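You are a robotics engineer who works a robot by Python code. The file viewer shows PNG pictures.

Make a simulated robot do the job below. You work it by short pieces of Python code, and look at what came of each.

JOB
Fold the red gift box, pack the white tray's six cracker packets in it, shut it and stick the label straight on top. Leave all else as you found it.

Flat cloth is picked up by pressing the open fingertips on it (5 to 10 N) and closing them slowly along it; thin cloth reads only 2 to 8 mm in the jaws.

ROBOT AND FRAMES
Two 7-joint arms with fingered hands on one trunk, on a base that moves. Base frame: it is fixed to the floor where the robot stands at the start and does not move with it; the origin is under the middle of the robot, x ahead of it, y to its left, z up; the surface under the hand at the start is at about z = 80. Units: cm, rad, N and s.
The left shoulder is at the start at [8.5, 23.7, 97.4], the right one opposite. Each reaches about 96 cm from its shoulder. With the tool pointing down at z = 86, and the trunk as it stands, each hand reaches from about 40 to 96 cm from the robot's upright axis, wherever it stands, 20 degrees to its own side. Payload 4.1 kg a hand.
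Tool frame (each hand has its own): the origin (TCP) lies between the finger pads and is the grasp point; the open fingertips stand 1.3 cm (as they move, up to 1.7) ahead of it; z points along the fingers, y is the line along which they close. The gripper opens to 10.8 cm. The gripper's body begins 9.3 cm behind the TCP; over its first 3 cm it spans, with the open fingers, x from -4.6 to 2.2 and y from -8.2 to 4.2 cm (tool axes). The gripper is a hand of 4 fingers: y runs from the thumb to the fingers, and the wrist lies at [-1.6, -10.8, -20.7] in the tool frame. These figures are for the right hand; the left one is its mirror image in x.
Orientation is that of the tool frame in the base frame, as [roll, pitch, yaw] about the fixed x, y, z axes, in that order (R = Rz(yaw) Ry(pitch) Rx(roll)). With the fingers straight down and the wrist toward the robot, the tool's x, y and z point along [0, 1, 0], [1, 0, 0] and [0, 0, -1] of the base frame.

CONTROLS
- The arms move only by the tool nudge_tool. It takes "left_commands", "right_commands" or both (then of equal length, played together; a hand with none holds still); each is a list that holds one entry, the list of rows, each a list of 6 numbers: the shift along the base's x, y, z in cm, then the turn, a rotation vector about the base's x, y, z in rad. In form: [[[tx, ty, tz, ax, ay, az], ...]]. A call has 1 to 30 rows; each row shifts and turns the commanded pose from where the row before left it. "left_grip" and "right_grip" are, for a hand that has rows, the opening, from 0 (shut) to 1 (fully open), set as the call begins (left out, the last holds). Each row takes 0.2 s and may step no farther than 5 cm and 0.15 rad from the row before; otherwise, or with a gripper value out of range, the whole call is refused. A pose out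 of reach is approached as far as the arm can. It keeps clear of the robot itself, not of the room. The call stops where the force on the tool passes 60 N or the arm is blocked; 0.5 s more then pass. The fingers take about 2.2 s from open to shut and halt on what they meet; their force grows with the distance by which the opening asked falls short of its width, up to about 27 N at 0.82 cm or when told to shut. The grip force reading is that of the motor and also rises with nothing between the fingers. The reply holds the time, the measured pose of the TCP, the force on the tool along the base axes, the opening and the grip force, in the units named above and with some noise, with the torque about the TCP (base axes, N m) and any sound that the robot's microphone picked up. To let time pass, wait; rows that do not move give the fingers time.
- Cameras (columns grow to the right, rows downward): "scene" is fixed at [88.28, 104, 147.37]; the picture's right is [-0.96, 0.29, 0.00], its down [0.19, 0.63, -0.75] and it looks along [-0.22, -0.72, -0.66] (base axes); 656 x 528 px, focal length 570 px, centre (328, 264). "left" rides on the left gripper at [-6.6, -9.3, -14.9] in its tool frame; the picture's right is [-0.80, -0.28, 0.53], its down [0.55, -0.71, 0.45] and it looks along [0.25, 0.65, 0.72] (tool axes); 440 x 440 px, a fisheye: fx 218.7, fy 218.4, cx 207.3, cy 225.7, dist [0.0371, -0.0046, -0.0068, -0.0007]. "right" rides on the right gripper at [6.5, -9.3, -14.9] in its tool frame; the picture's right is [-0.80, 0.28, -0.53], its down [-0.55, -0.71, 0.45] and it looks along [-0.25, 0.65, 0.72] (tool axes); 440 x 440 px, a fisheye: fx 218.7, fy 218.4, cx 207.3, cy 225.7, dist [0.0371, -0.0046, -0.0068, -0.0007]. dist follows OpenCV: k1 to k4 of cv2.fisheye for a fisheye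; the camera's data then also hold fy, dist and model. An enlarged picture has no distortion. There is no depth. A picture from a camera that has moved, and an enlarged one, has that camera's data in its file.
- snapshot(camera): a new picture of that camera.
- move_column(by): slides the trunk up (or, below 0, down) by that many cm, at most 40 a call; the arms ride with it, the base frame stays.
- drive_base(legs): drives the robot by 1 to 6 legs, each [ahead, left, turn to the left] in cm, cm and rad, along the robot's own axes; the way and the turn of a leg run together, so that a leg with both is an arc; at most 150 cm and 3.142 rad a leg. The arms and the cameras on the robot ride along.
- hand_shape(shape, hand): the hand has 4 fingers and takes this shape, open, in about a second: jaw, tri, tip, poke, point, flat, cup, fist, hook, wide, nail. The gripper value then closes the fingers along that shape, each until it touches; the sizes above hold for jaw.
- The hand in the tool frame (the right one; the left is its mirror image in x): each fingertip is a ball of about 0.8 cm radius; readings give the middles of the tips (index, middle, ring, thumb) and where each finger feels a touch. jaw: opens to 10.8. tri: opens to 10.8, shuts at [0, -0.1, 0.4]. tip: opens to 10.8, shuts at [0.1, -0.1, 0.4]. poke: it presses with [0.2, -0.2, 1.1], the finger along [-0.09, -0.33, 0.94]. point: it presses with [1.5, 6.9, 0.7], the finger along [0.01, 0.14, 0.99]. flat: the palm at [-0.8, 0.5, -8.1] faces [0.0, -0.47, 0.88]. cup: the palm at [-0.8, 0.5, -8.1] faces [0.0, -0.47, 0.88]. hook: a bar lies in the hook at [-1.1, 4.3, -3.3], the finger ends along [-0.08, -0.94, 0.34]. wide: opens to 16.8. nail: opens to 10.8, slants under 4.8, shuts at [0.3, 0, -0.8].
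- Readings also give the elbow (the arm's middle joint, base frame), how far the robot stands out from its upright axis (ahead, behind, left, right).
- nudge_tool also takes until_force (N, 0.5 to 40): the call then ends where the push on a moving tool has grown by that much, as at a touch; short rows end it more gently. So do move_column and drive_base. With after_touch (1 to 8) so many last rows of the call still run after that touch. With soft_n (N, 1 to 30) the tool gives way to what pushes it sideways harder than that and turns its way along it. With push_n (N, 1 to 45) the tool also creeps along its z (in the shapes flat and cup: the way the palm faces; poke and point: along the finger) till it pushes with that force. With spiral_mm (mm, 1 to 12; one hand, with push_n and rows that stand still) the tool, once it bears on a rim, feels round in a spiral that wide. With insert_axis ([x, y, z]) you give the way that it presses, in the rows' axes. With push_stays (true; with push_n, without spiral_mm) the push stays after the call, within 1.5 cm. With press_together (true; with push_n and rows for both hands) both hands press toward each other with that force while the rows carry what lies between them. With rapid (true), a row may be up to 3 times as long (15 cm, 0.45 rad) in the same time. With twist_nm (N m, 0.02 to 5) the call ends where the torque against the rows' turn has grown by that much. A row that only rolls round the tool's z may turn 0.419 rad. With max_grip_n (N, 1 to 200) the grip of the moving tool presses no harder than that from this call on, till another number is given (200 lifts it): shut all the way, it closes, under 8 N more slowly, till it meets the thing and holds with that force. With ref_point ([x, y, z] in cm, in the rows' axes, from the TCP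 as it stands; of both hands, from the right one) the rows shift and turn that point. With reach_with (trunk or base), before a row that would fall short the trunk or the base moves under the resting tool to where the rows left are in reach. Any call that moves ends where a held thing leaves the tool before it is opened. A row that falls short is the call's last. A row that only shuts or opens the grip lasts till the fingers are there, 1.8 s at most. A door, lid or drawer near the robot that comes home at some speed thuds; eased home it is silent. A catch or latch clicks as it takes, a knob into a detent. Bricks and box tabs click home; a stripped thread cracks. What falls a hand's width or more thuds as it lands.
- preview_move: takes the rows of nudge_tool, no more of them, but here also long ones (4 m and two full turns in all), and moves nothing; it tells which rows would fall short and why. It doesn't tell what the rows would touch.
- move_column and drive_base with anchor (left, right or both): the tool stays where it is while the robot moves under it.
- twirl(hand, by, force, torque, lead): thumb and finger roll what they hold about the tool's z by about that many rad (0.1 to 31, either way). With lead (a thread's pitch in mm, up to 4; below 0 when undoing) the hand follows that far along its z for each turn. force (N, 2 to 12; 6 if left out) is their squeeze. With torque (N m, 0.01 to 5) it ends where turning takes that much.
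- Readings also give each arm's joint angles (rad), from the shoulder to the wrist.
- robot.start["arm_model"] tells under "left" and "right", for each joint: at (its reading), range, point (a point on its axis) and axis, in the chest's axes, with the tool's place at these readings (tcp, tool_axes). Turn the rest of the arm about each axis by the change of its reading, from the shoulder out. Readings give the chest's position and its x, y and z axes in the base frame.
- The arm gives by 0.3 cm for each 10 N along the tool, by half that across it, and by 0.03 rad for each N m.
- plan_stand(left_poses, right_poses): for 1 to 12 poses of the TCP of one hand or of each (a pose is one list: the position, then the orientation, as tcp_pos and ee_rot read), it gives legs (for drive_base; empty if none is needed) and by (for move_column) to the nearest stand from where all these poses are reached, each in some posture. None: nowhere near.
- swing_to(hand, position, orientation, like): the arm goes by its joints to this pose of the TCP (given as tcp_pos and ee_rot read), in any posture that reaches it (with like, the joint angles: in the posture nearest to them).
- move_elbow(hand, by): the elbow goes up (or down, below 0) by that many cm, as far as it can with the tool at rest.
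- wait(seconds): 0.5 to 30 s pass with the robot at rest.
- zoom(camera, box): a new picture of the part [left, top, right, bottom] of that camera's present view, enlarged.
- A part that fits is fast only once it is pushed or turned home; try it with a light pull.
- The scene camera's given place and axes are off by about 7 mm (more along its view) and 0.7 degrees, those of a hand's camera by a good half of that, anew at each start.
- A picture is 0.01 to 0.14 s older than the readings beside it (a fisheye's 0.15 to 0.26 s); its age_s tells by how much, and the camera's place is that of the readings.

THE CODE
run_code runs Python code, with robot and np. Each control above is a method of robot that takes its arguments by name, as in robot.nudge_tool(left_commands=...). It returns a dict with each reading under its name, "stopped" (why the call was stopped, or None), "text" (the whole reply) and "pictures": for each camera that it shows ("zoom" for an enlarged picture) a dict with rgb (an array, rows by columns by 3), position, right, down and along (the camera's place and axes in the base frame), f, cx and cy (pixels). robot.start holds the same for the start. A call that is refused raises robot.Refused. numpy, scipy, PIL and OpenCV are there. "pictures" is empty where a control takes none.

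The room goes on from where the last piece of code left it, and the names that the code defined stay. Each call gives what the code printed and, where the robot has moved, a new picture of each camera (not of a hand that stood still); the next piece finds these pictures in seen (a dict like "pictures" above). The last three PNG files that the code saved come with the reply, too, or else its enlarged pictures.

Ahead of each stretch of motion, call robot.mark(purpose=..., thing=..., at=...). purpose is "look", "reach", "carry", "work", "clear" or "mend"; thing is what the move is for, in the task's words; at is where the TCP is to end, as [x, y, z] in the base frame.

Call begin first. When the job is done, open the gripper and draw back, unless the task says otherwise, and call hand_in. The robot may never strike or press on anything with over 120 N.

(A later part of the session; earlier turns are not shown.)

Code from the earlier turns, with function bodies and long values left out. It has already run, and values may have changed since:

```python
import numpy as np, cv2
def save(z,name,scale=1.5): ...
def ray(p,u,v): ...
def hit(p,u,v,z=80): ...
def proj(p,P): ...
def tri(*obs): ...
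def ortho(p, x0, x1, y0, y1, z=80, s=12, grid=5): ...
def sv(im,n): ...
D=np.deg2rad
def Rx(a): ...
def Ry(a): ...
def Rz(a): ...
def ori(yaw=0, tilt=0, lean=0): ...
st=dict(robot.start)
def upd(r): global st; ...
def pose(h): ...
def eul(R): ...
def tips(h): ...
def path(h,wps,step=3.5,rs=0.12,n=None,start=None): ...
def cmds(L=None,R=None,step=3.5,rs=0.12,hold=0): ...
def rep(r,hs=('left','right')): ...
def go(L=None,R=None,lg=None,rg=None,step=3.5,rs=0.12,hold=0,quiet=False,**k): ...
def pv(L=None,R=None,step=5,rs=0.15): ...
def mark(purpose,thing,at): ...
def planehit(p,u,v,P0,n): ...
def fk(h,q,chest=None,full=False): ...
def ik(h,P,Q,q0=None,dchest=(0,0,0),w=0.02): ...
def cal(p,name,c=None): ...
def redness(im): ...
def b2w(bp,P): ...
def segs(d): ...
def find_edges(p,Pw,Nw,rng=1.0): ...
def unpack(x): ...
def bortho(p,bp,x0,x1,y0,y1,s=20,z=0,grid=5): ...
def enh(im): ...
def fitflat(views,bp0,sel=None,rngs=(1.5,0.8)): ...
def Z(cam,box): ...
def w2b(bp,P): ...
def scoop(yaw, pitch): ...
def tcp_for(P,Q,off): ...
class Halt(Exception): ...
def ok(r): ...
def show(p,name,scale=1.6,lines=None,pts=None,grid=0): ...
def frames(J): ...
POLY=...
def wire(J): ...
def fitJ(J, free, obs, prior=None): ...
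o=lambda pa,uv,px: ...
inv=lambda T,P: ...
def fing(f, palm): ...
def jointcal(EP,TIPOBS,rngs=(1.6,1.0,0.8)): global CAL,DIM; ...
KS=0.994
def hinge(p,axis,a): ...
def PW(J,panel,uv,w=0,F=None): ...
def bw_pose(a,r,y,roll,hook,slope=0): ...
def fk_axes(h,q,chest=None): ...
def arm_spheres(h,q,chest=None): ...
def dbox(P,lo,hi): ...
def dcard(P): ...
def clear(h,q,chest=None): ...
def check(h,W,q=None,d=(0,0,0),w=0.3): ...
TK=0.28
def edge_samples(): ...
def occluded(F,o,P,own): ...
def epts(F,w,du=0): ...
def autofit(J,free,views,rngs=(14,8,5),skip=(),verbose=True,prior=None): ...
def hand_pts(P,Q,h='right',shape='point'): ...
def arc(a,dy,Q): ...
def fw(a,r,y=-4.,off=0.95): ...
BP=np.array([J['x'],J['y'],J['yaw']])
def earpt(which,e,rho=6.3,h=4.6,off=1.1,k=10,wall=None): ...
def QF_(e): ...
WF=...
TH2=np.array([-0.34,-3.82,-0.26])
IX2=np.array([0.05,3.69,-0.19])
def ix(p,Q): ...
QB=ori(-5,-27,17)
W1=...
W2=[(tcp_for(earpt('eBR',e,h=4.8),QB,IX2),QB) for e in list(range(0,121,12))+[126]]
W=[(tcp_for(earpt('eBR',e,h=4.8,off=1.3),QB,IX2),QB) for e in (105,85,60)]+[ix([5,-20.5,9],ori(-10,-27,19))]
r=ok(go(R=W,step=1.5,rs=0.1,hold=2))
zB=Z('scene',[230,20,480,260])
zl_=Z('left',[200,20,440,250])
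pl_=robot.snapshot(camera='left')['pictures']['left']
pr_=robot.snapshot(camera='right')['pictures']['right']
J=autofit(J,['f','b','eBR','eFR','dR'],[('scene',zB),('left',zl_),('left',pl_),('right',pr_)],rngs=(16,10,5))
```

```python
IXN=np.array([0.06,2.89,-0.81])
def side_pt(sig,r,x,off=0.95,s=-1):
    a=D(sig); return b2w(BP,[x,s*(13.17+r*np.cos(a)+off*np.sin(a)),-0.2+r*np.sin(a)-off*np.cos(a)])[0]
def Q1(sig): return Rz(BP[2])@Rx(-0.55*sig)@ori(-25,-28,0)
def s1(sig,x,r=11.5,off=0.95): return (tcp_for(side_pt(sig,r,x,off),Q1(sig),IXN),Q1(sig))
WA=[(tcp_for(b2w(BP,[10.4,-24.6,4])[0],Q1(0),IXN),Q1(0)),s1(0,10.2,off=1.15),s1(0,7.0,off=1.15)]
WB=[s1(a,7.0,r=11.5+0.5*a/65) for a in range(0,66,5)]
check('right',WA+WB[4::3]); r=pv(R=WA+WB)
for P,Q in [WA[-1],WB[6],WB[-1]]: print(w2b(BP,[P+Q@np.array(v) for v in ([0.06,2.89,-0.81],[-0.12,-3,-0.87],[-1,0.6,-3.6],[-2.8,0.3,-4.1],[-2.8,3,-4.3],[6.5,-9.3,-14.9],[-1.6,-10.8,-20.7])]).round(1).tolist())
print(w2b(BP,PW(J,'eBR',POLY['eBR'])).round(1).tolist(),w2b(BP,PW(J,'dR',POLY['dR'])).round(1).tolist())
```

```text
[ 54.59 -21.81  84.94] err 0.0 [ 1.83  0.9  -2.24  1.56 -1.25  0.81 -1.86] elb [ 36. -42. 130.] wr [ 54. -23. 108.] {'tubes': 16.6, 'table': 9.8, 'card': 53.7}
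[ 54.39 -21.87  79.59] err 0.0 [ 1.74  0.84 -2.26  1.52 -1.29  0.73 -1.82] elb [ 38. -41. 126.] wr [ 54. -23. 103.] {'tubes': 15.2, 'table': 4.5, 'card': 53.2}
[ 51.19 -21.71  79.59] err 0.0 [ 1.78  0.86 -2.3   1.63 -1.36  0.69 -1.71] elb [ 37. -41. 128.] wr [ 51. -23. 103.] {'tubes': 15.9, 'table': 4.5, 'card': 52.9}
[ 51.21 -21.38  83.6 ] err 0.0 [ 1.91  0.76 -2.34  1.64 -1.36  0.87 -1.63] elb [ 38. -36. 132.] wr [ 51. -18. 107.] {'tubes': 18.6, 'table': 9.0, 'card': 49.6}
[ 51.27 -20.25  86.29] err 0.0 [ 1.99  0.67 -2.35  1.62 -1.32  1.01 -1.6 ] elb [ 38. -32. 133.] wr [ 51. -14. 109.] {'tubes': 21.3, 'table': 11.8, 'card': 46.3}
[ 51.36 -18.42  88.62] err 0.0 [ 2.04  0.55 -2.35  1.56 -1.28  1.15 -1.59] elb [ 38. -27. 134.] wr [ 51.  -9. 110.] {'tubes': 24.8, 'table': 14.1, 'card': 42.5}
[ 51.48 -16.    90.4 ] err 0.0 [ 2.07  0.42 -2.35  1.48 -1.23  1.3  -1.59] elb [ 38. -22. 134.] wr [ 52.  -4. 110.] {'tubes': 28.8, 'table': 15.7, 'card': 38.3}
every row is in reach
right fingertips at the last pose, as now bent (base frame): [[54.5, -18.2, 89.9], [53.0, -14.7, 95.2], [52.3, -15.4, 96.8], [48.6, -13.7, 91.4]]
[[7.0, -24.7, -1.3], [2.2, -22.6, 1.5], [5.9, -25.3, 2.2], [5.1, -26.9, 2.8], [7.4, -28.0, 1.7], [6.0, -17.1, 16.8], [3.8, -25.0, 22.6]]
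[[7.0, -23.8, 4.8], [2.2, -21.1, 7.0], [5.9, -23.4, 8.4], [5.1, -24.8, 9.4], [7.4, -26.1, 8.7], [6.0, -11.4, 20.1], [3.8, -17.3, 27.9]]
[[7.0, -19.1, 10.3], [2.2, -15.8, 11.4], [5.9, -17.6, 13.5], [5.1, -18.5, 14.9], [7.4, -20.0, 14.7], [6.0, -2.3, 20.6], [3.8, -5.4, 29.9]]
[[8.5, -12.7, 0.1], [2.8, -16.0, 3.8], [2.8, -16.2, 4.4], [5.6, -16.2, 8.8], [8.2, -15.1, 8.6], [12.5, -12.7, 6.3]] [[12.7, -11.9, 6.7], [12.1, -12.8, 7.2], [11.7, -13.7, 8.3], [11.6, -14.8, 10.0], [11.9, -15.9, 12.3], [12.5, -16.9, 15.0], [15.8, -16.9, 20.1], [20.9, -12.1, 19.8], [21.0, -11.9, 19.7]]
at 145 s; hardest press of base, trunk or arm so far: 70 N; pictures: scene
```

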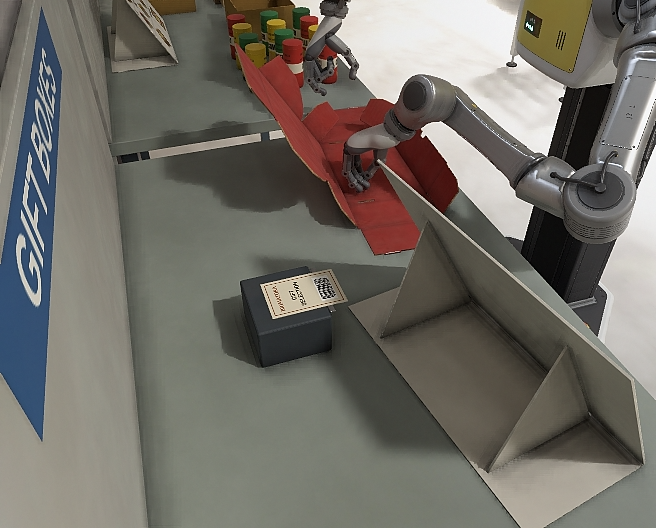

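```python
def Q1(sig): return Rz(BP[2])@Rx(-8-0.68*sig)@ori(-22,-28,0)
WA=[(tcp_for(b2w(BP,[10.4,-24.6,4])[0],Q1(0),IXN),Q1(0)),s1(0,10.2,off=1.15),s1(0,7.0,off=1.15)]
WB=[s1(a,7.0,r=11.5+0.3*a/65) for a in range(0,66,5)]
for a,(P,Q) in [(0,WA[-1]),(30,WB[6]),(65,WB[-1])]:
    Hb=w2b(BP,[P+Q@np.array(v) for v in ([0.06,2.89,-0.81],[-0.12,-3,-0.87],[-1,0.6,-3.6],[-2.8,0.3,-4.1],[-2.8,3,-4.3],[6.5,-9.3,-14.9],[-1.6,-10.8,-20.7])])
    print(a,((Hb[:,1]+13.17)*np.sin(D(a))+(Hb[:,2]+0.2)*np.cos(D(a))).round(1),Hb[-2:].round(1).tolist())
check('right',WA[-1:]+WB[-1:]); r=pv(R=WA+WB); assert 'every row' in r['text']
mark('reach','right side wall of the red gift box',WA[-1][0])
r=ok(go(R=WA,rg=0.40,step=1.2,rs=0.08)); print(w2b(BP,tips('right')[[0,3]]))
mark('work','right side wall of the red gift box',WB[-1][0])
r=ok(go(R=WB,step=1.0,rs=0.08,hold=2))
J.update(sR=61,iR=10)
zB=Z('scene',[230,20,480,260]); zl_=Z('left',[200,20,440,250]); pr_=robot.snapshot(camera='right')['pictures']['right']
J=autofit(J,['f','b','eBR','eFR','sR','iR'],[('scene',zB),('left',zl_),('right',pr_)],rngs=(16,10,5))
show(cal(zl_,'left'),'a.png',2,wire(J)); show(cal(pr_,'right'),'b.png',2,wire(J)); show(cal(zB,'scene'),'c.png',1.6,wire(J))
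```

```text
0 [-1.1  1.4  2.5  3.3  2.3 15.8 22.7] [[5.6, -14.7, 15.6], [3.8, -21.8, 22.5]]
30 [-1.   1.9  2.6  3.1  2.  17.4 23. ] [[5.6, -8.5, 17.2], [3.8, -12.8, 26.1]]
65 [-1.   2.2  2.3  2.5  1.3 18.4 22.3] [[5.6, -0.1, 15.3], [3.8, -0.4, 25.2]]
[ 51.13 -21.77  79.44] err 0.0 [ 1.82  0.77 -2.32  1.61 -1.41  0.79 -1.67] elb [ 39. -37. 128.] wr [ 51. -20. 103.] {'tubes': 18.0, 'table': 4.7, 'card': 50.3}
[ 51.42 -16.1   89.96] err 0.0 [ 2.03  0.24 -2.39  1.34 -1.26  1.51 -1.66] elb [ 39. -16. 131.] wr [ 52.   1. 106.] {'tubes': 30.8, 'table': 13.6, 'card': 34.5}
every row is in reach
right fingertips at the last pose, as now bent (base frame): [[54.5, -18.3, 90.0], [53.1, -13.5, 94.1], [52.5, -13.7, 95.9], [48.5, -13.7, 90.4]]
t 148.7 stopped: None
  right p [51.1, -21.66, 79.31] rot [-2.699, 0.131, 1.126] F [-0.3, 0.0, 0.6] T [-0.02, 0.01, 0.01] open 4.24 ff 0.1
  | left_still pressing with: 30
  | right_touch: [-, [-1.25, 3.54, -2.39], -, -]
  | right joints allow a turn about the tool's z of: [5.236, -0.873]
  | hardest press of base, trunk or arm so far: 70 N
  | stops so far: 1
[[  6.9  -24.61  -1.63]
 [  2.24 -22.42   1.06]]
t 152.2 stopped: None
  right p [51.41, -16.15, 90.09] rot [-3.098, 0.825, 0.945] F [2.3, -1.6, -2.2] T [-0.03, 0.11, 0.01] open 4.34 ff 0.0
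  | left_mean force: [-0.83, 0.96, 29.95]
  | left_still pressing with: 30
  | right_mean force: [1.91, -0.76, -2.3]
  | right_touch: [[0.06, 2.96, -1.45], [-1.65, 3.4, -2.51], -, -]
  | right joints allow a turn about the tool's z of: [0.873, -1.396]
  | hardest press of base, trunk or arm so far: 70 N
  | stops so far: 1
f=58.49(0.4) b=56.11(0.1) eBR=78.17(1.6) eFR=74.63(1.6) sR=66.23(1.3) iR=-3.00(3.1) n [80, 11, 29] med 0.64
at 152 s; hardest press of base, trunk or arm so far: 70 N; pictures: scene, right, a.png, b.png, c.png
```

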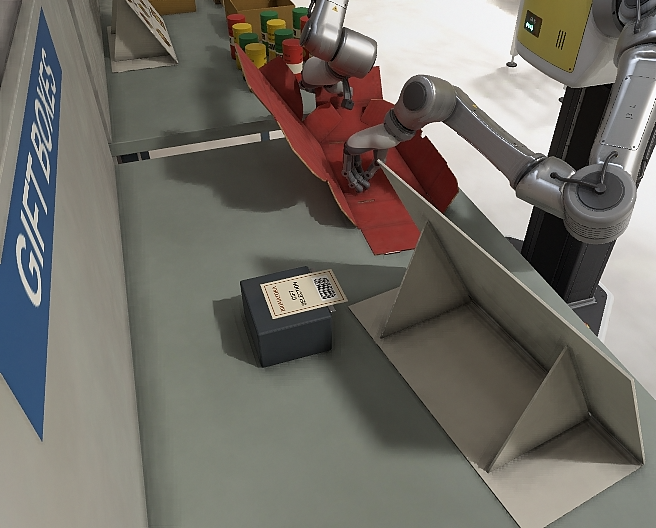

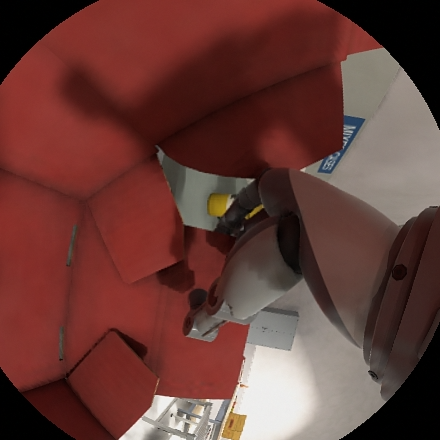

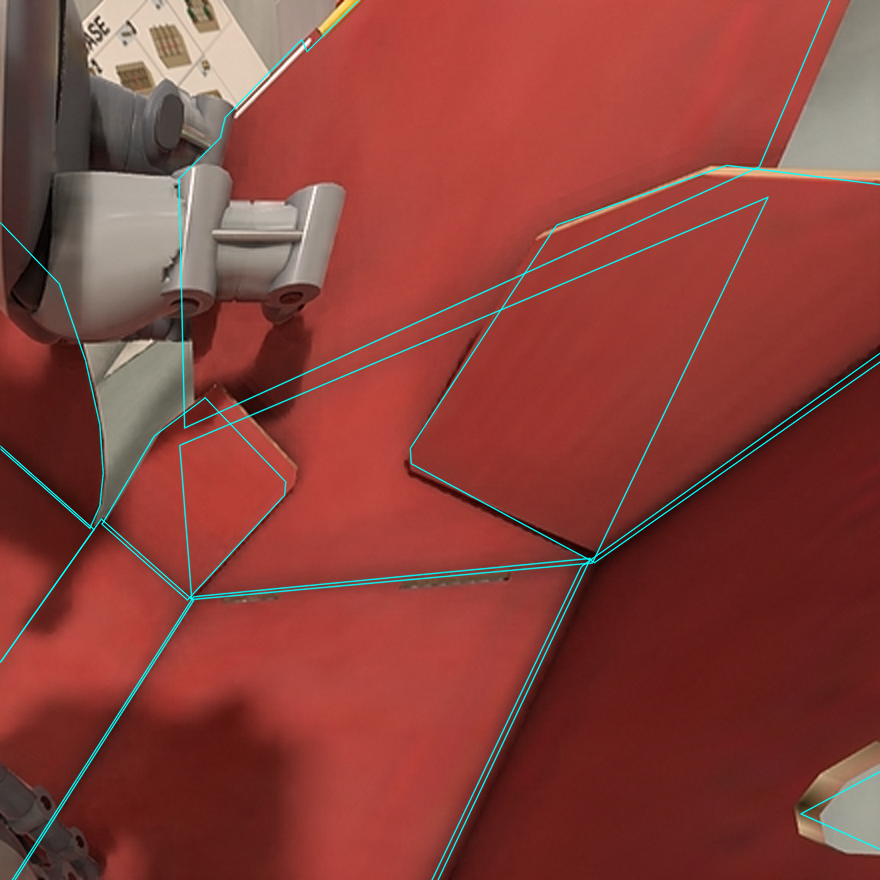

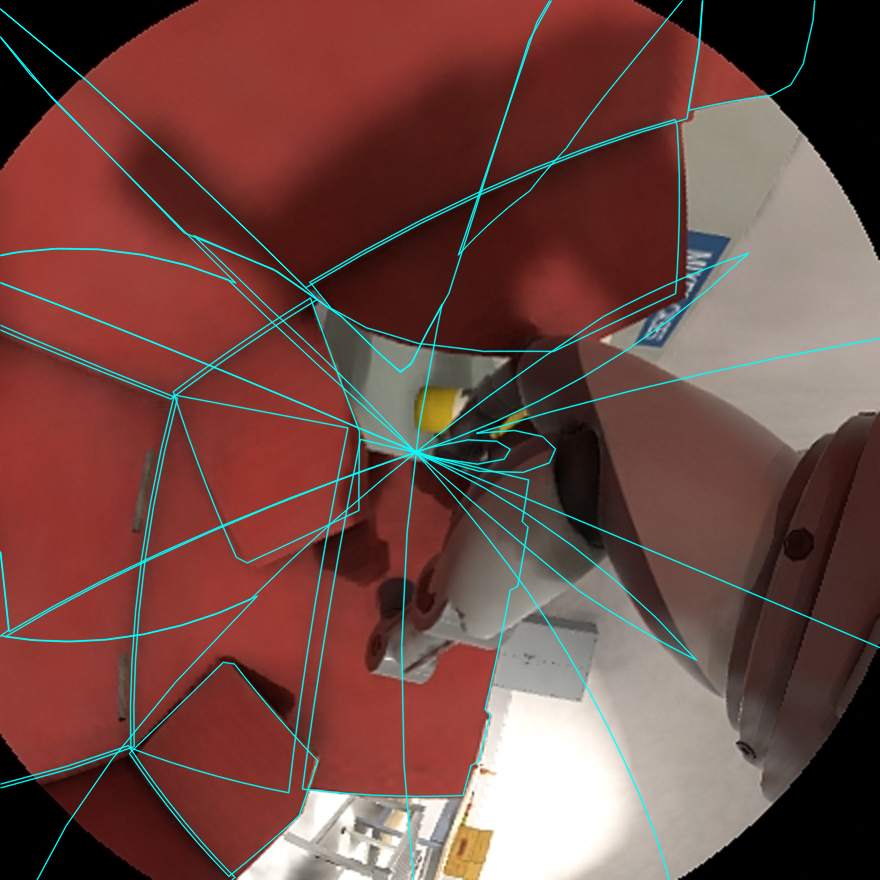

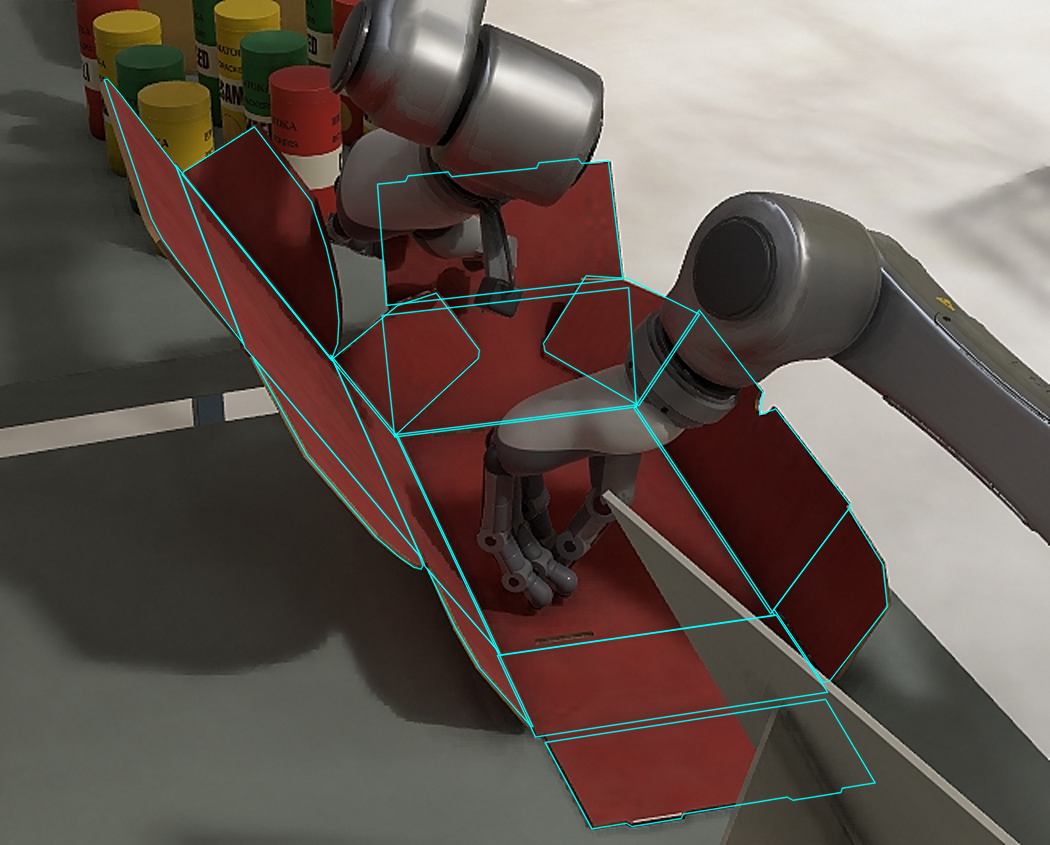

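```python
import inspect
print(J); print(BP)
print(POLY)
p=robot.snapshot(camera='scene')
print(p.keys())
```

```text
{'x': 48.08237855357375, 'y': 1.9677486085375655, 'z': 80.25, 'roll': 0, 'pitch': 0, 'yaw': -2.9355549445416127, 'f': 58.49093787596466, 'b': 56.11215618618615, 'l': 0.6074307473805045, 't': 1.3948376993056706, 'dL': 0.14559677851120537, 'dR': 42.64618402605781, 'eFL': 0, 'eFR': 74.63319857642107, 'eBL': 0, 'eBR': 78.1719992824502, 'sL': 0, 'sR': 66.23370222278233, 'iL': 0, 'iR': -3.0014669388456454}
[48.08  1.97 -2.94]
{'floor': [(-8.45, -13.25), (8.45, -13.25), (8.45, 13.25), (-8.45, 13.25)], 'f': [(-8.45, -12.95), (-16.36, -12.95), (-16.36, -1.1), (-15.3, 0), (-16.36, 1.1), (-16.36, 12.95), (-8.45, 12.95)], 'b': [(8.45, -12.95), (16.35, -12.95), (16.35, 12.95), (8.45, 12.95)], 'l': [(16.35, -12.05), (32.85, -12.05), (32.85, 12.05), (16.35, 12.05)], 't': [(32.85, -11.6), (38.2, -11.6), (39.55, -11.05), (40.1, -9.7), (40.1, 9.7), (39.55, 11.05), (38.2, 11.6), (32.85, 11.6)], 'dL': [(16.6, 12.05), (16.75, 13.3), (17.5, 14.6), (18.9, 16.1), (21, 17.6), (23.6, 18.94), (29.7, 18.94), (32.2, 12.3), (32.2, 12.05)], 'eFL': [(-8.8, 12.95), (-8.8, 20.55), (-9.2, 20.93), (-14.5, 20.93), (-15.75, 18.45), (-16.15, 12.95)], 'eBL': [(8.8, 12.95), (8.8, 20.55), (9.2, 20.93), (14.5, 20.93), (15.75, 18.45), (16.15, 12.95)], 'sL': [(-8.55, 13.25), (-8.55, 21.2), (8.55, 21.2), (8.55, 13.25)], 'iL': [(-8.18, 21.8), (-7.88, 29.43), (-6, 29.43), (-5.8, 29.75), (-3.1, 29.75), (-2.9, 29.43), (2.9, 29.43), (3.1, 29.75), (5.8, 29.75), (6, 29.43), (7.88, 29.43), (8.18, 21.8)], 'dR': [(16.6, -12.05), (16.75, -13.3), (17.5, -14.6), (18.9, -16.1), (21, -17.6), (23.6, -18.94), (29.7, -18.94), (32.2, -12.3), (32.2, -12.05)], 'eFR': [(-8.8, -12.95), (-8.8, -20.55), (-9.2, -20.93), (-14.5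, -20.93), (-15.75, -18.45), (-16.15, -12.95)], 'eBR': [(8.8, -12.95), (8.8, -20.55), (9.2, -20.93), (14.5, -20.93), (15.75, -18.45), (16.15, -12.95)], 'sR': [(-8.55, -13.25), (-8.55, -21.2), (8.55, -21.2), (8.55, -13.25)], 'iR': [(-8.18, -21.8), (-7.88, -29.43), (-6, -29.43), (-5.8, -29.75), (-3.1, -29.75), (-2.9, -29.43), (2.9, -29.43), (3.1, -29.75), (5.8, -29.75), (6, -29.43), (7.88, -29.43), (8.18, -21.8)]}
dict_keys(['stopped', 'text', 'taken', 'pictures'])
at 152 s; hardest press of base, trunk or arm so far: 70 N; pictures: none, as the robot has not moved
```

```python
ps=robot.snapshot(camera='scene')['pictures']['scene']
pl=robot.snapshot(camera='left')['pictures']['left']
pr=robot.snapshot(camera='right')['pictures']['right']
from PIL import Image
Image.fromarray(ps['rgb']).resize((1312,1056),Image.LANCZOS).save('a.png')
Image.fromarray(pl['rgb']).resize((880,880),Image.LANCZOS).save('b.png')
Image.fromarray(pr['rgb']).resize((880,880),Image.LANCZOS).save('c.png')
print({k:v for k,v in st.items() if k not in('text',)})
```

```text
topped': None, 'time': 152.2, 'left_tcp_pos': [51.67, 9.65, 81.58], 'left_ee_rot': [3.132, -0.005, 0.965], 'left_ft_force': [-1.4, 0.9, 30.9], 'left_wrist_torque': [-0.29, -0.16, -0.03], 'left_opening': 0.0, 'left_finger_force': 26.6, 'left_shape': 'jaw', 'left_fingertips': [[-0.95, 0.69, 0.53], [1.11, -0.64, -0.14], [2.68, 0.4, 0.04], [-0.33, 0.35, -0.09]], 'left_joint angles': [0.644, 0.792, -0.897, 2.19, 0.607, -1.264, 0.695], 'left_elbow': [26.15, 45.49, 94.48], 'right_tcp_pos': [51.41, -16.15, 90.09], 'right_ee_rot': [-3.098, 0.825, 0.945], 'right_ft_force': [2.3, -1.6, -2.2], 'right_wrist_torque': [-0.03, 0.11, 0.01], 'right_opening': 4.34, 'right_finger_force': 0.0, 'right_shape': 'nail', 'right_fingertips': [[-0.04, 3.0, -0.79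], [-0.89, -0.53, -5.18], [-2.76, -0.85, -6.0], [-0.09, -2.89, -0.91]], 'right_joint angles': [1.953, 0.316, -2.239, 1.351, -1.396, 1.627, -1.621], 'right_elbow': [40.17, -18.74, 129.55], 'trunk travel left (down, up)': [-65.6, 28.4], 'robot x, y, heading': [-4.94, -1.41, -0.002], 'stands out': [67.8, 28.9, 54.8, 30.6], 'chest position': [-4.79, -1.44, 114.93], 'chest axes': [[1.0, 0.0001, -0.002], [-0.0001, 1.0, -0.0005], [0.002, 0.0005, 1.0]], 'pictures': {'scene': {'position': array([ 88.28, 104.  , 147.37]), 'right': array([-0.96,  0.29,  0.  ]), 'down': array([ 0.19,  0.63, -0.75]), 'along': array([-0.22, -0.72, -0.66]), 'f': 570.4, 'cx': 328.0, 'cy': 264.0, 'age_s': 0.107, 'rgb': array([[[132, 126, 120],
        [133, 127, 122],
        [136, 130, 124],
        ...,
        [ 54,  53,  54],
        [ 58,  56,  56],
        [ 65,  63,  62]],

       [[132, 127, 121],
        [131, 126, 120],
        [132, 126, 120],
        ...,
        [ 56,  55,  56],
        [ 59,  57,  57],
        [ 62,  60,  60]],

       [[132, 127, 122],
        [131, 126, 120],
        [136, 130, 124],
        ...,
        [ 56,  54,  55],
        [ 59,  57,  58],
        [ 61,  60,  60]],

       ...,

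       [[173, 168, 158],
        [172, 168, 157],
        [172, 169, 157],
        ...,
        [136, 140, 132],
        [135, 140, 132],
        [135, 141, 133]],

       [[172, 169, 158],
        [173, 169, 158],
        [172, 168, 157],
        ...,
        [136, 140, 132],
        [136, 141, 133],
        [134, 140, 132]],

       [[173, 169, 158],
        [173, 168, 157],
        [173, 168, 156],
        ...,
        [136, 140, 132],
        [135, 139, 131],
        [137, 141, 134]]], shape=(528, 656, 3), dtype=uint8)}, 'right': {'position': array([ 48.76, -15.29, 111.39]), 'right': array([ 0.28, -0.8 ,  0.53]), 'down': array([-0.71, -0.55, -0.45]), 'along': array([ 0.65, -0.25, -0.72]), 'f': 218.7, 'cx': 207.3, 'cy': 225.7, 'fy': 218.4, 'dist': array([ 0.04, -0.  , -0.01, -0.  ]), 'model': 'fisheye', 'age_s': 0.216, 'rgb': array([[[0, 1, 0],
        [0, 0, 0],
        [1, 0, 0],
        ...,
        [0, 0, 0],
        [0, 0, 0],
        [0, 0, 0]],

       [[0, 0, 0],
        [0, 0, 0],
        [1, 0, 0],
        ...,
        [0, 1, 0],
        [0, 0, 0],
        [0, 0, 0]],

       [[1, 1, 2],
        [1, 0, 0],
        [1, 0, 1],
        ...,
        [0, 0, 0],
        [1, 2, 2],
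        [0, 0, 0]],

       ...,

       [[1, 0, 1],
        [1, 0, 1],
        [0, 0, 0],
        ...,
        [1, 1, 0],
        [1, 0, 0],
        [1, 0, 0]],

       [[0, 0, 0],
        [1, 0, 1],
        [0, 0, 0],
        ...,
        [0, 0, 0],
        [2, 1, 0],
        [2, 0, 0]],

       [[1, 1, 1],
        [0, 0, 0],
        [1, 0, 0],
        ...,
        [0, 1, 1],
        [1, 1, 1],
        [1, 0, 0]]], shape=(440, 440, 3), dtype=uint8)}, 'left': {'position': array([ 43.2 ,  26.97, 107.41]), 'right': array([-0.28, -0.8 , -0.53]), 'down': array([-0.71,  0.55, -0.45]), 'along': array([ 0.65,  0.25, -0.72]), 'f': 218.7, 'cx': 207.3, 'cy': 225.7, 'fy': 218.4, 'dist': array([ 0.04, -0.  , -0.01, -0.  ]), 'model': 'fisheye', 'age_s': 0.176, 'rgb': array([[[0, 0, 0],
        [0, 1, 0],
        [0, 1, 0],
        ...,
        [0, 0, 0],
        [0, 0, 0],
        [0, 0, 1]],

       [[0, 1, 0],
        [1, 1, 0],
        [0, 0, 0],
        ...,
        [1, 1, 1],
        [0, 0, 0],
        [0, 0, 0]],

       [[0, 0, 0],
        [0, 0, 0],
        [0, 0, 0],
        ...,
        [0, 0, 0],
        [1, 1, 1],
        [0, 0, 0]],

       ...,

       [[0, 0, 0],
        [0, 0, 0],
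        [0, 0, 0],
        ...,
        [0, 0, 0],
        [0, 1, 0],
        [1, 1, 0]],

       [[0, 1, 0],
        [0, 0, 0],
        [1, 0, 1],
        ...,
        [0, 0, 0],
        [1, 2, 1],
        [2, 2, 1]],

       [[0, 1, 0],
        [1, 1, 1],
        [0, 0, 0],
        ...,
        [0, 0, 0],
        [0, 0, 0],
        [2, 2, 1]]], shape=(440, 440, 3), dtype=uint8)}}, 'arm_model': {'left': {'at': [0.76027, 1.38841, -0.20787, 2.40471, 1.32087, -1.67272, 1.06273], 'range': [[-1.15192, 2.96706], [-0.40143, 2.56563], [-2.56563, 2.56563], [0.03491, 2.51327], [-2.86234, 2.86234], [-2.00713, 2.00713], [-3.00197, 3.00197]], 'point': [[6.65, 16.53, 0.06], [8.15, 23.71, 0.64], [11.82, 34.57, -0.02], [23.03, 59.12, -0.02], [29.06, 51.35, 4.95], [40.84, 35.0, 16.8], [44.18, 35.01, 12.42]], 'axis': [[0.0011, -0.9552, -0.2959], [0.7223, -0.2039, 0.6609], [-0.3199, -0.9457, 0.0578], [0.451, -0.2057, -0.8685], [-0.323, 0.8695, -0.3736], [-0.6947, -0.486, -0.5304], [-0.6065, -0.0007, 0.7951]], 'slides': [False, False, False, False, False, False, False], 'tcp': [51.79, 33.4, -3.84], 'tool_axes': [[0.0001, 1.0, 0.001], [1.0, -0.0001, 0.0059], [0.0059, 0.001, -1.0]]}, 'right': {'at': [1.34024, 1.16745, -0.62553, 1.88583, -1.85686, 1.72508, -2.23804], 'range': [[-1.15192, 2.96706], [-0.40143, 2.56563], [-2.56563, 2.56563], [0.03491, 2.51327], [-2.86234, 2.86234], [-2.00713, 2.00713], [-3.00197, 3.00197]], 'point': [[6.65, -16.61, 0.05], [8.76, -23.47, 1.65], [15.99, -32.34, 2.64], [34.81, -51.26, 6.68], [41.45, -44.82, 12.68], [46.19, -23.37, 20.66], [49.53, -23.36, 16.28]], 'axis': [[-0.0011, -0.9555, 0.2951], [-0.2252, -0.2873, -0.931], [0.6294, -0.7723, 0.0861], [-0.4711, -0.2911, 0.8327], [0.3926, 0.7761, 0.4935], [-0.6249, 0.6188, -0.476], [0.6065, 0.0008, -0.7951]], 'slides':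 [False, False, False, False, False, False, False], 'tcp': [57.13, -21.73, 0.02], 'tool_axes': [[-0.0005, 1.0, 0.0006], [1.0, 0.0005, 0.0058], [0.0058, 0.0006, -1.0]]}}, "left joints allow a turn about the tool's z of": [3.84, -1.047], 'stopped in row 8 (left hand)': "the force on the tool changed by as much as was asked; the commanded pose now lies on the row's line, as far along as the tool got", 'left_mean force': [-0.83, 0.96, 29.95], 'left_still pressing with': 30, 'right_mean force': [1.91, -0.76, -2.3], "right joints allow a turn about the tool's z of": [0.873, -1.396], 'right_touch': [[0.06, 2.96, -1.45], [-1.65, 3.4, -2.51], None, None], 'stopped in row 9 (right hand)': "the force on the tool changed by as much as was asked; the commanded pose now lies on the row's line, as far along as the tool got", 'stopped in row 8 (right hand)': "the force on the tool changed by as much as was asked; the commanded pose now lies on the row's line, as far along as the tool got", 'stopped in row 5 (right hand)': "the force on the tool changed by as much as was asked; the commanded pose now lies on the row's line, as far along as the tool got", 'right_still pressing with': 9, 'stopped in row 2 (right hand)': 'the held thing left the tool; the commanded pose is now the measured one', 'left_touch': [[-0.83, 1.09, 0.77], None, None, None], 'the right forearm leant on something, up to 71 N': '', 'hardest press of base, trunk or arm so far': '70 N', 'stops so far': 1, 'stopped in row 12 (right hand)': 'the arm was blocked (forearm on something outside); the commanded pose is now the measured one', 'the right forearm leant on something, up to 43 N': '', 'stopped in row 7 (right hand)': "the force on the tool changed by as much as was asked; the commanded pose now lies on the row's line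, as far along as the tool got"}
at 152 s; hardest press of base, trunk or arm so far: 70 N; pictures: a.png, b.png, c.png
```

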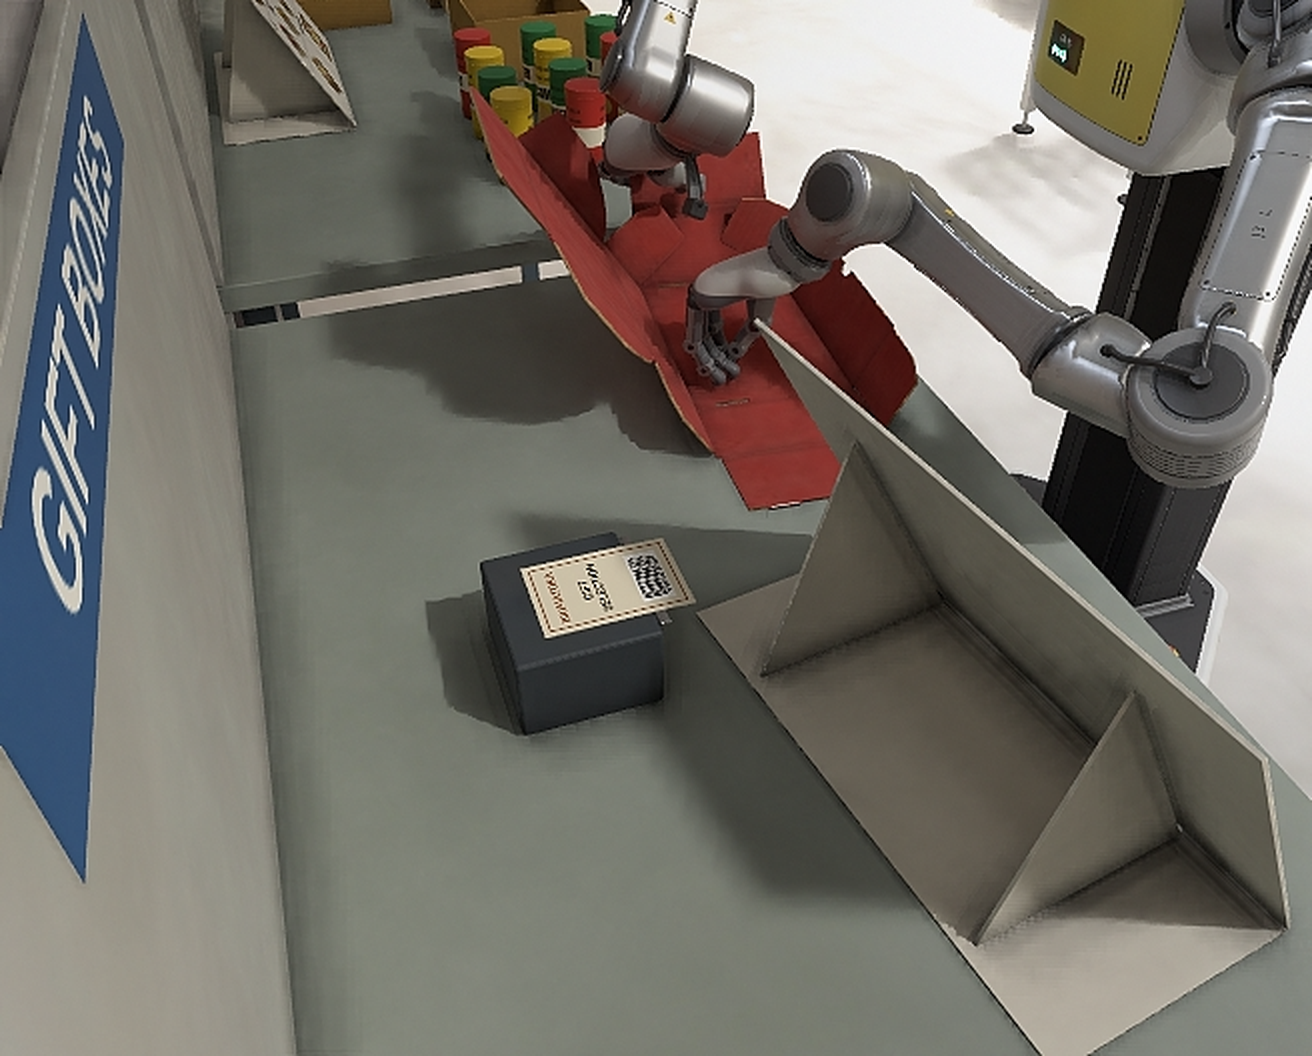

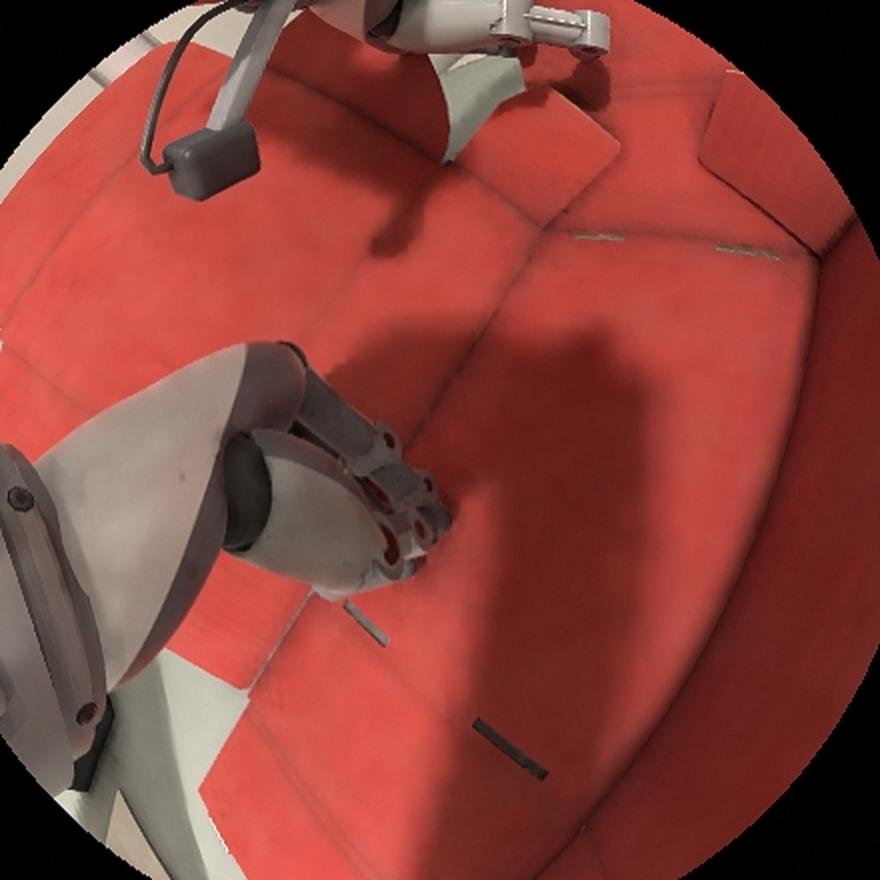

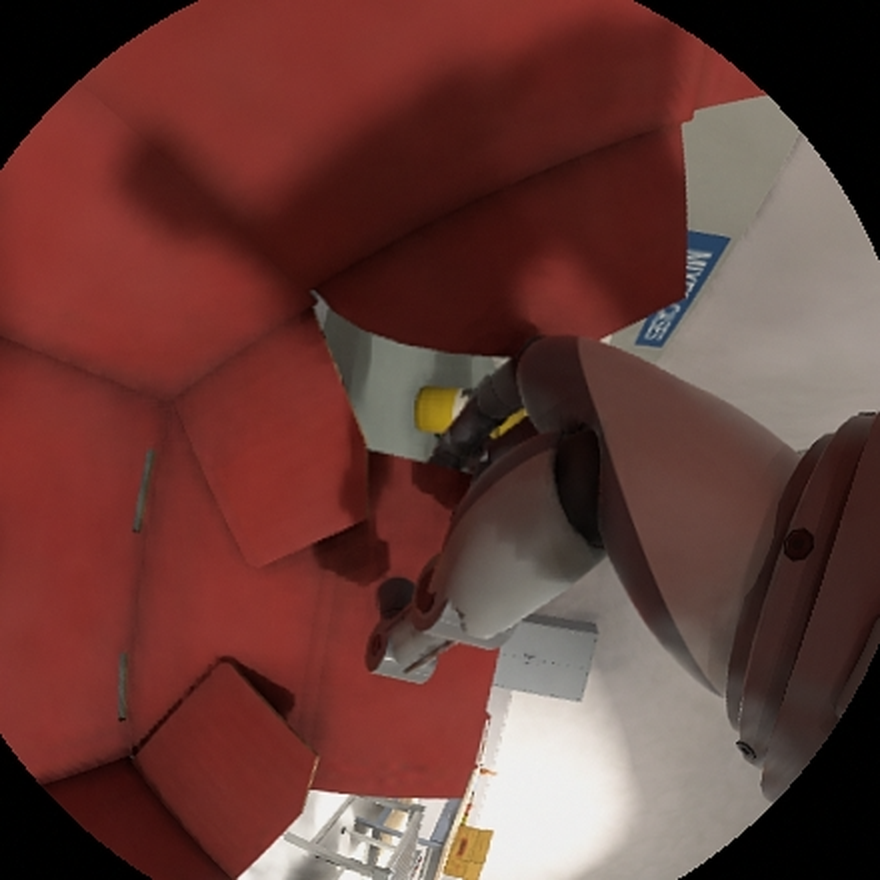

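```python
print(inspect.getsource(arm_spheres)); print(inspect.getsource(cmds)); print(inspect.getsource(inv)); print(inspect.getsource(b2w)); print(KS,TK)
from matplotlib_dummy import * if False else None
```

```text
Traceback (most recent call last):
  File "code73", line 2
    from matplotlib_dummy import * if False else None
                                   ^^
SyntaxError: invalid syntax
at 152 s; hardest press of base, trunk or arm so far: 70 N; pictures: none, as the robot has not moved
```

```python
print(KS,TK)
def caps(o,shape='jaw'):
    C={}
    for nm,xt,xm,zt in (('ix',0.9,1.2,0.5),('mi',-1.0,-1.2,0.5),('ri',-2.8,-3.6,0.05)):
        mcp=np.array([xm,2.2,-8.3]); pip=np.array([(xt+xm)/2,3.4+0.29*o,-3.9-0.05*o]); tip=np.array([xt,0.8+o/2,zt])
        if shape=='nail':
            if nm=='ix': tip=np.array([0.05,0.8+o/2,-0.8]); pip=np.array([0.6,4.2+0.25*o,-4.4])
            else: tip=np.array([xt,-0.6,-5.5]); pip=np.array([xt-0.4,2.9,-3.2])
        C[nm+'1']=(mcp,pip,1.1); C[nm+'2']=(pip,tip,0.85)
    tt=np.array([0.1-0.075*o,-0.85-o/2,0.35 if shape=='jaw' else -0.9]); ip=np.array([0,-2.6-0.33*o,-2.6]); tm=np.array([0.3,-4.0-0.15*o,-6.0]); cm=np.array([0.2,-4.3,-10.5])
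    C['th2']=(ip,tt,0.85); C['th1']=(tm,ip,1.05); C['th0']=(cm,tm,1.6)
    C['pa1']=(np.array([0.6,2.0,-9.0]),np.array([0,-6.5,-13.8]),1.8); C['pa2']=(np.array([-3.2,2.0,-9.0]),np.array([-2.8,-6.5,-13.8]),1.8)
    C['wr']=(np.array([-1.6,-7.5,-15.5]),np.array([-1.6,-10.8,-20.7]),3.8)
    C['cam']=(np.array([6.5,-9.3,-14.9]),np.array([7.0,-10.4,-16.2]),2.2)
    return C
def hand_pts(h,P,Q,o,shape='jaw',n=6):
    out=[];rad=[];nm=[]
    for k,(a,b,r) in caps(o,shape).items():
        p=np.linspace(a,b,n)*[-1 if h=='left' else 1,1,1]
        out.append(np.array(P)+p@Q.T); rad+= [r]*n; nm+=[k]*n
    return np.concatenate(out),np.array(rad),np.array(nm)
def pdist(F,k,X):
    U=inv(F[k],X); poly=np.array(POLY[k],np.float32)
    d2=np.array([max(0,-cv2.pointPolygonTest(poly,(float(u[0]),float(u[1])),True)) for u in U])
    w=np.maximum(abs(U[:,2]+TK/2)-TK/2,0)
    return np.hypot(d2,w)
def hclear(h,P,Q,o,K,shape='jaw',thr=1.0):
    X,r,nm=hand_pts(h,P,Q,o,shape); F=frames(K); out={}
    for k in POLY:
        d=pdist(F,k,X)-r; i=d.argmin()
        if d[i]<thr: out[k]=(str(nm[i]),round(float(d[i]),1))
    zt=(X[:,2]-r-80); i=zt.argmin()
    if zt[i]<thr: out['table']=(str(nm[i]),round(float(zt[i]),1))
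    return out
K=dict(J); K.update(sR=64,iR=0)
print('R now',hclear('right',*pose('right'),4.3,K,'nail'))
for b in (56,80,90):
    K.update(b=b,f=b); print(b,hclear('left',*pose('left'),0,K,thr=2))
def hand_lines(h,P,Q,o,shape='jaw'):
    return [np.array(P)+(np.array([a,b])*[-1 if h=='left' else 1,1,1])@Q.T for a,b,r in caps(o,shape).values()]
z=Z('scene',[280,40,480,240]); K=dict(J); K.update(sR=64,iR=0)
show(cal(z,'scene'),'a.png',1.8,lines=hand_lines('left',*pose('left'),0)+hand_lines('right',*pose('right'),4.3,'nail')+wire(K))
show(cal(pl,'left'),'b.png',2,lines=hand_lines('left',*pose('left'),0)+hand_lines('right',*pose('right'),4.3,'nail')+wire(K))
```

```text
0.994 0.28
R now {'dR': ('ix1', 0.6), 'iR': ('ri1', -0.6)}
56 {'floor': ('ix2', -0.0), 'table': ('ix2', 0.2)}
80 {'floor': ('ix2', -0.0), 'b': ('ri1', 0.4), 'l': ('ri1', 1.2), 'table': ('ix2', 0.2)}
90 {'floor': ('ix2', -0.0), 'b': ('ri1', -0.6), 'l': ('ri1', -0.1), 'dL': ('pa2', 1.3), 'table': ('ix2', 0.2)}
at 152 s; hardest press of base, trunk or arm so far: 70 N; pictures: a.png, b.png
```

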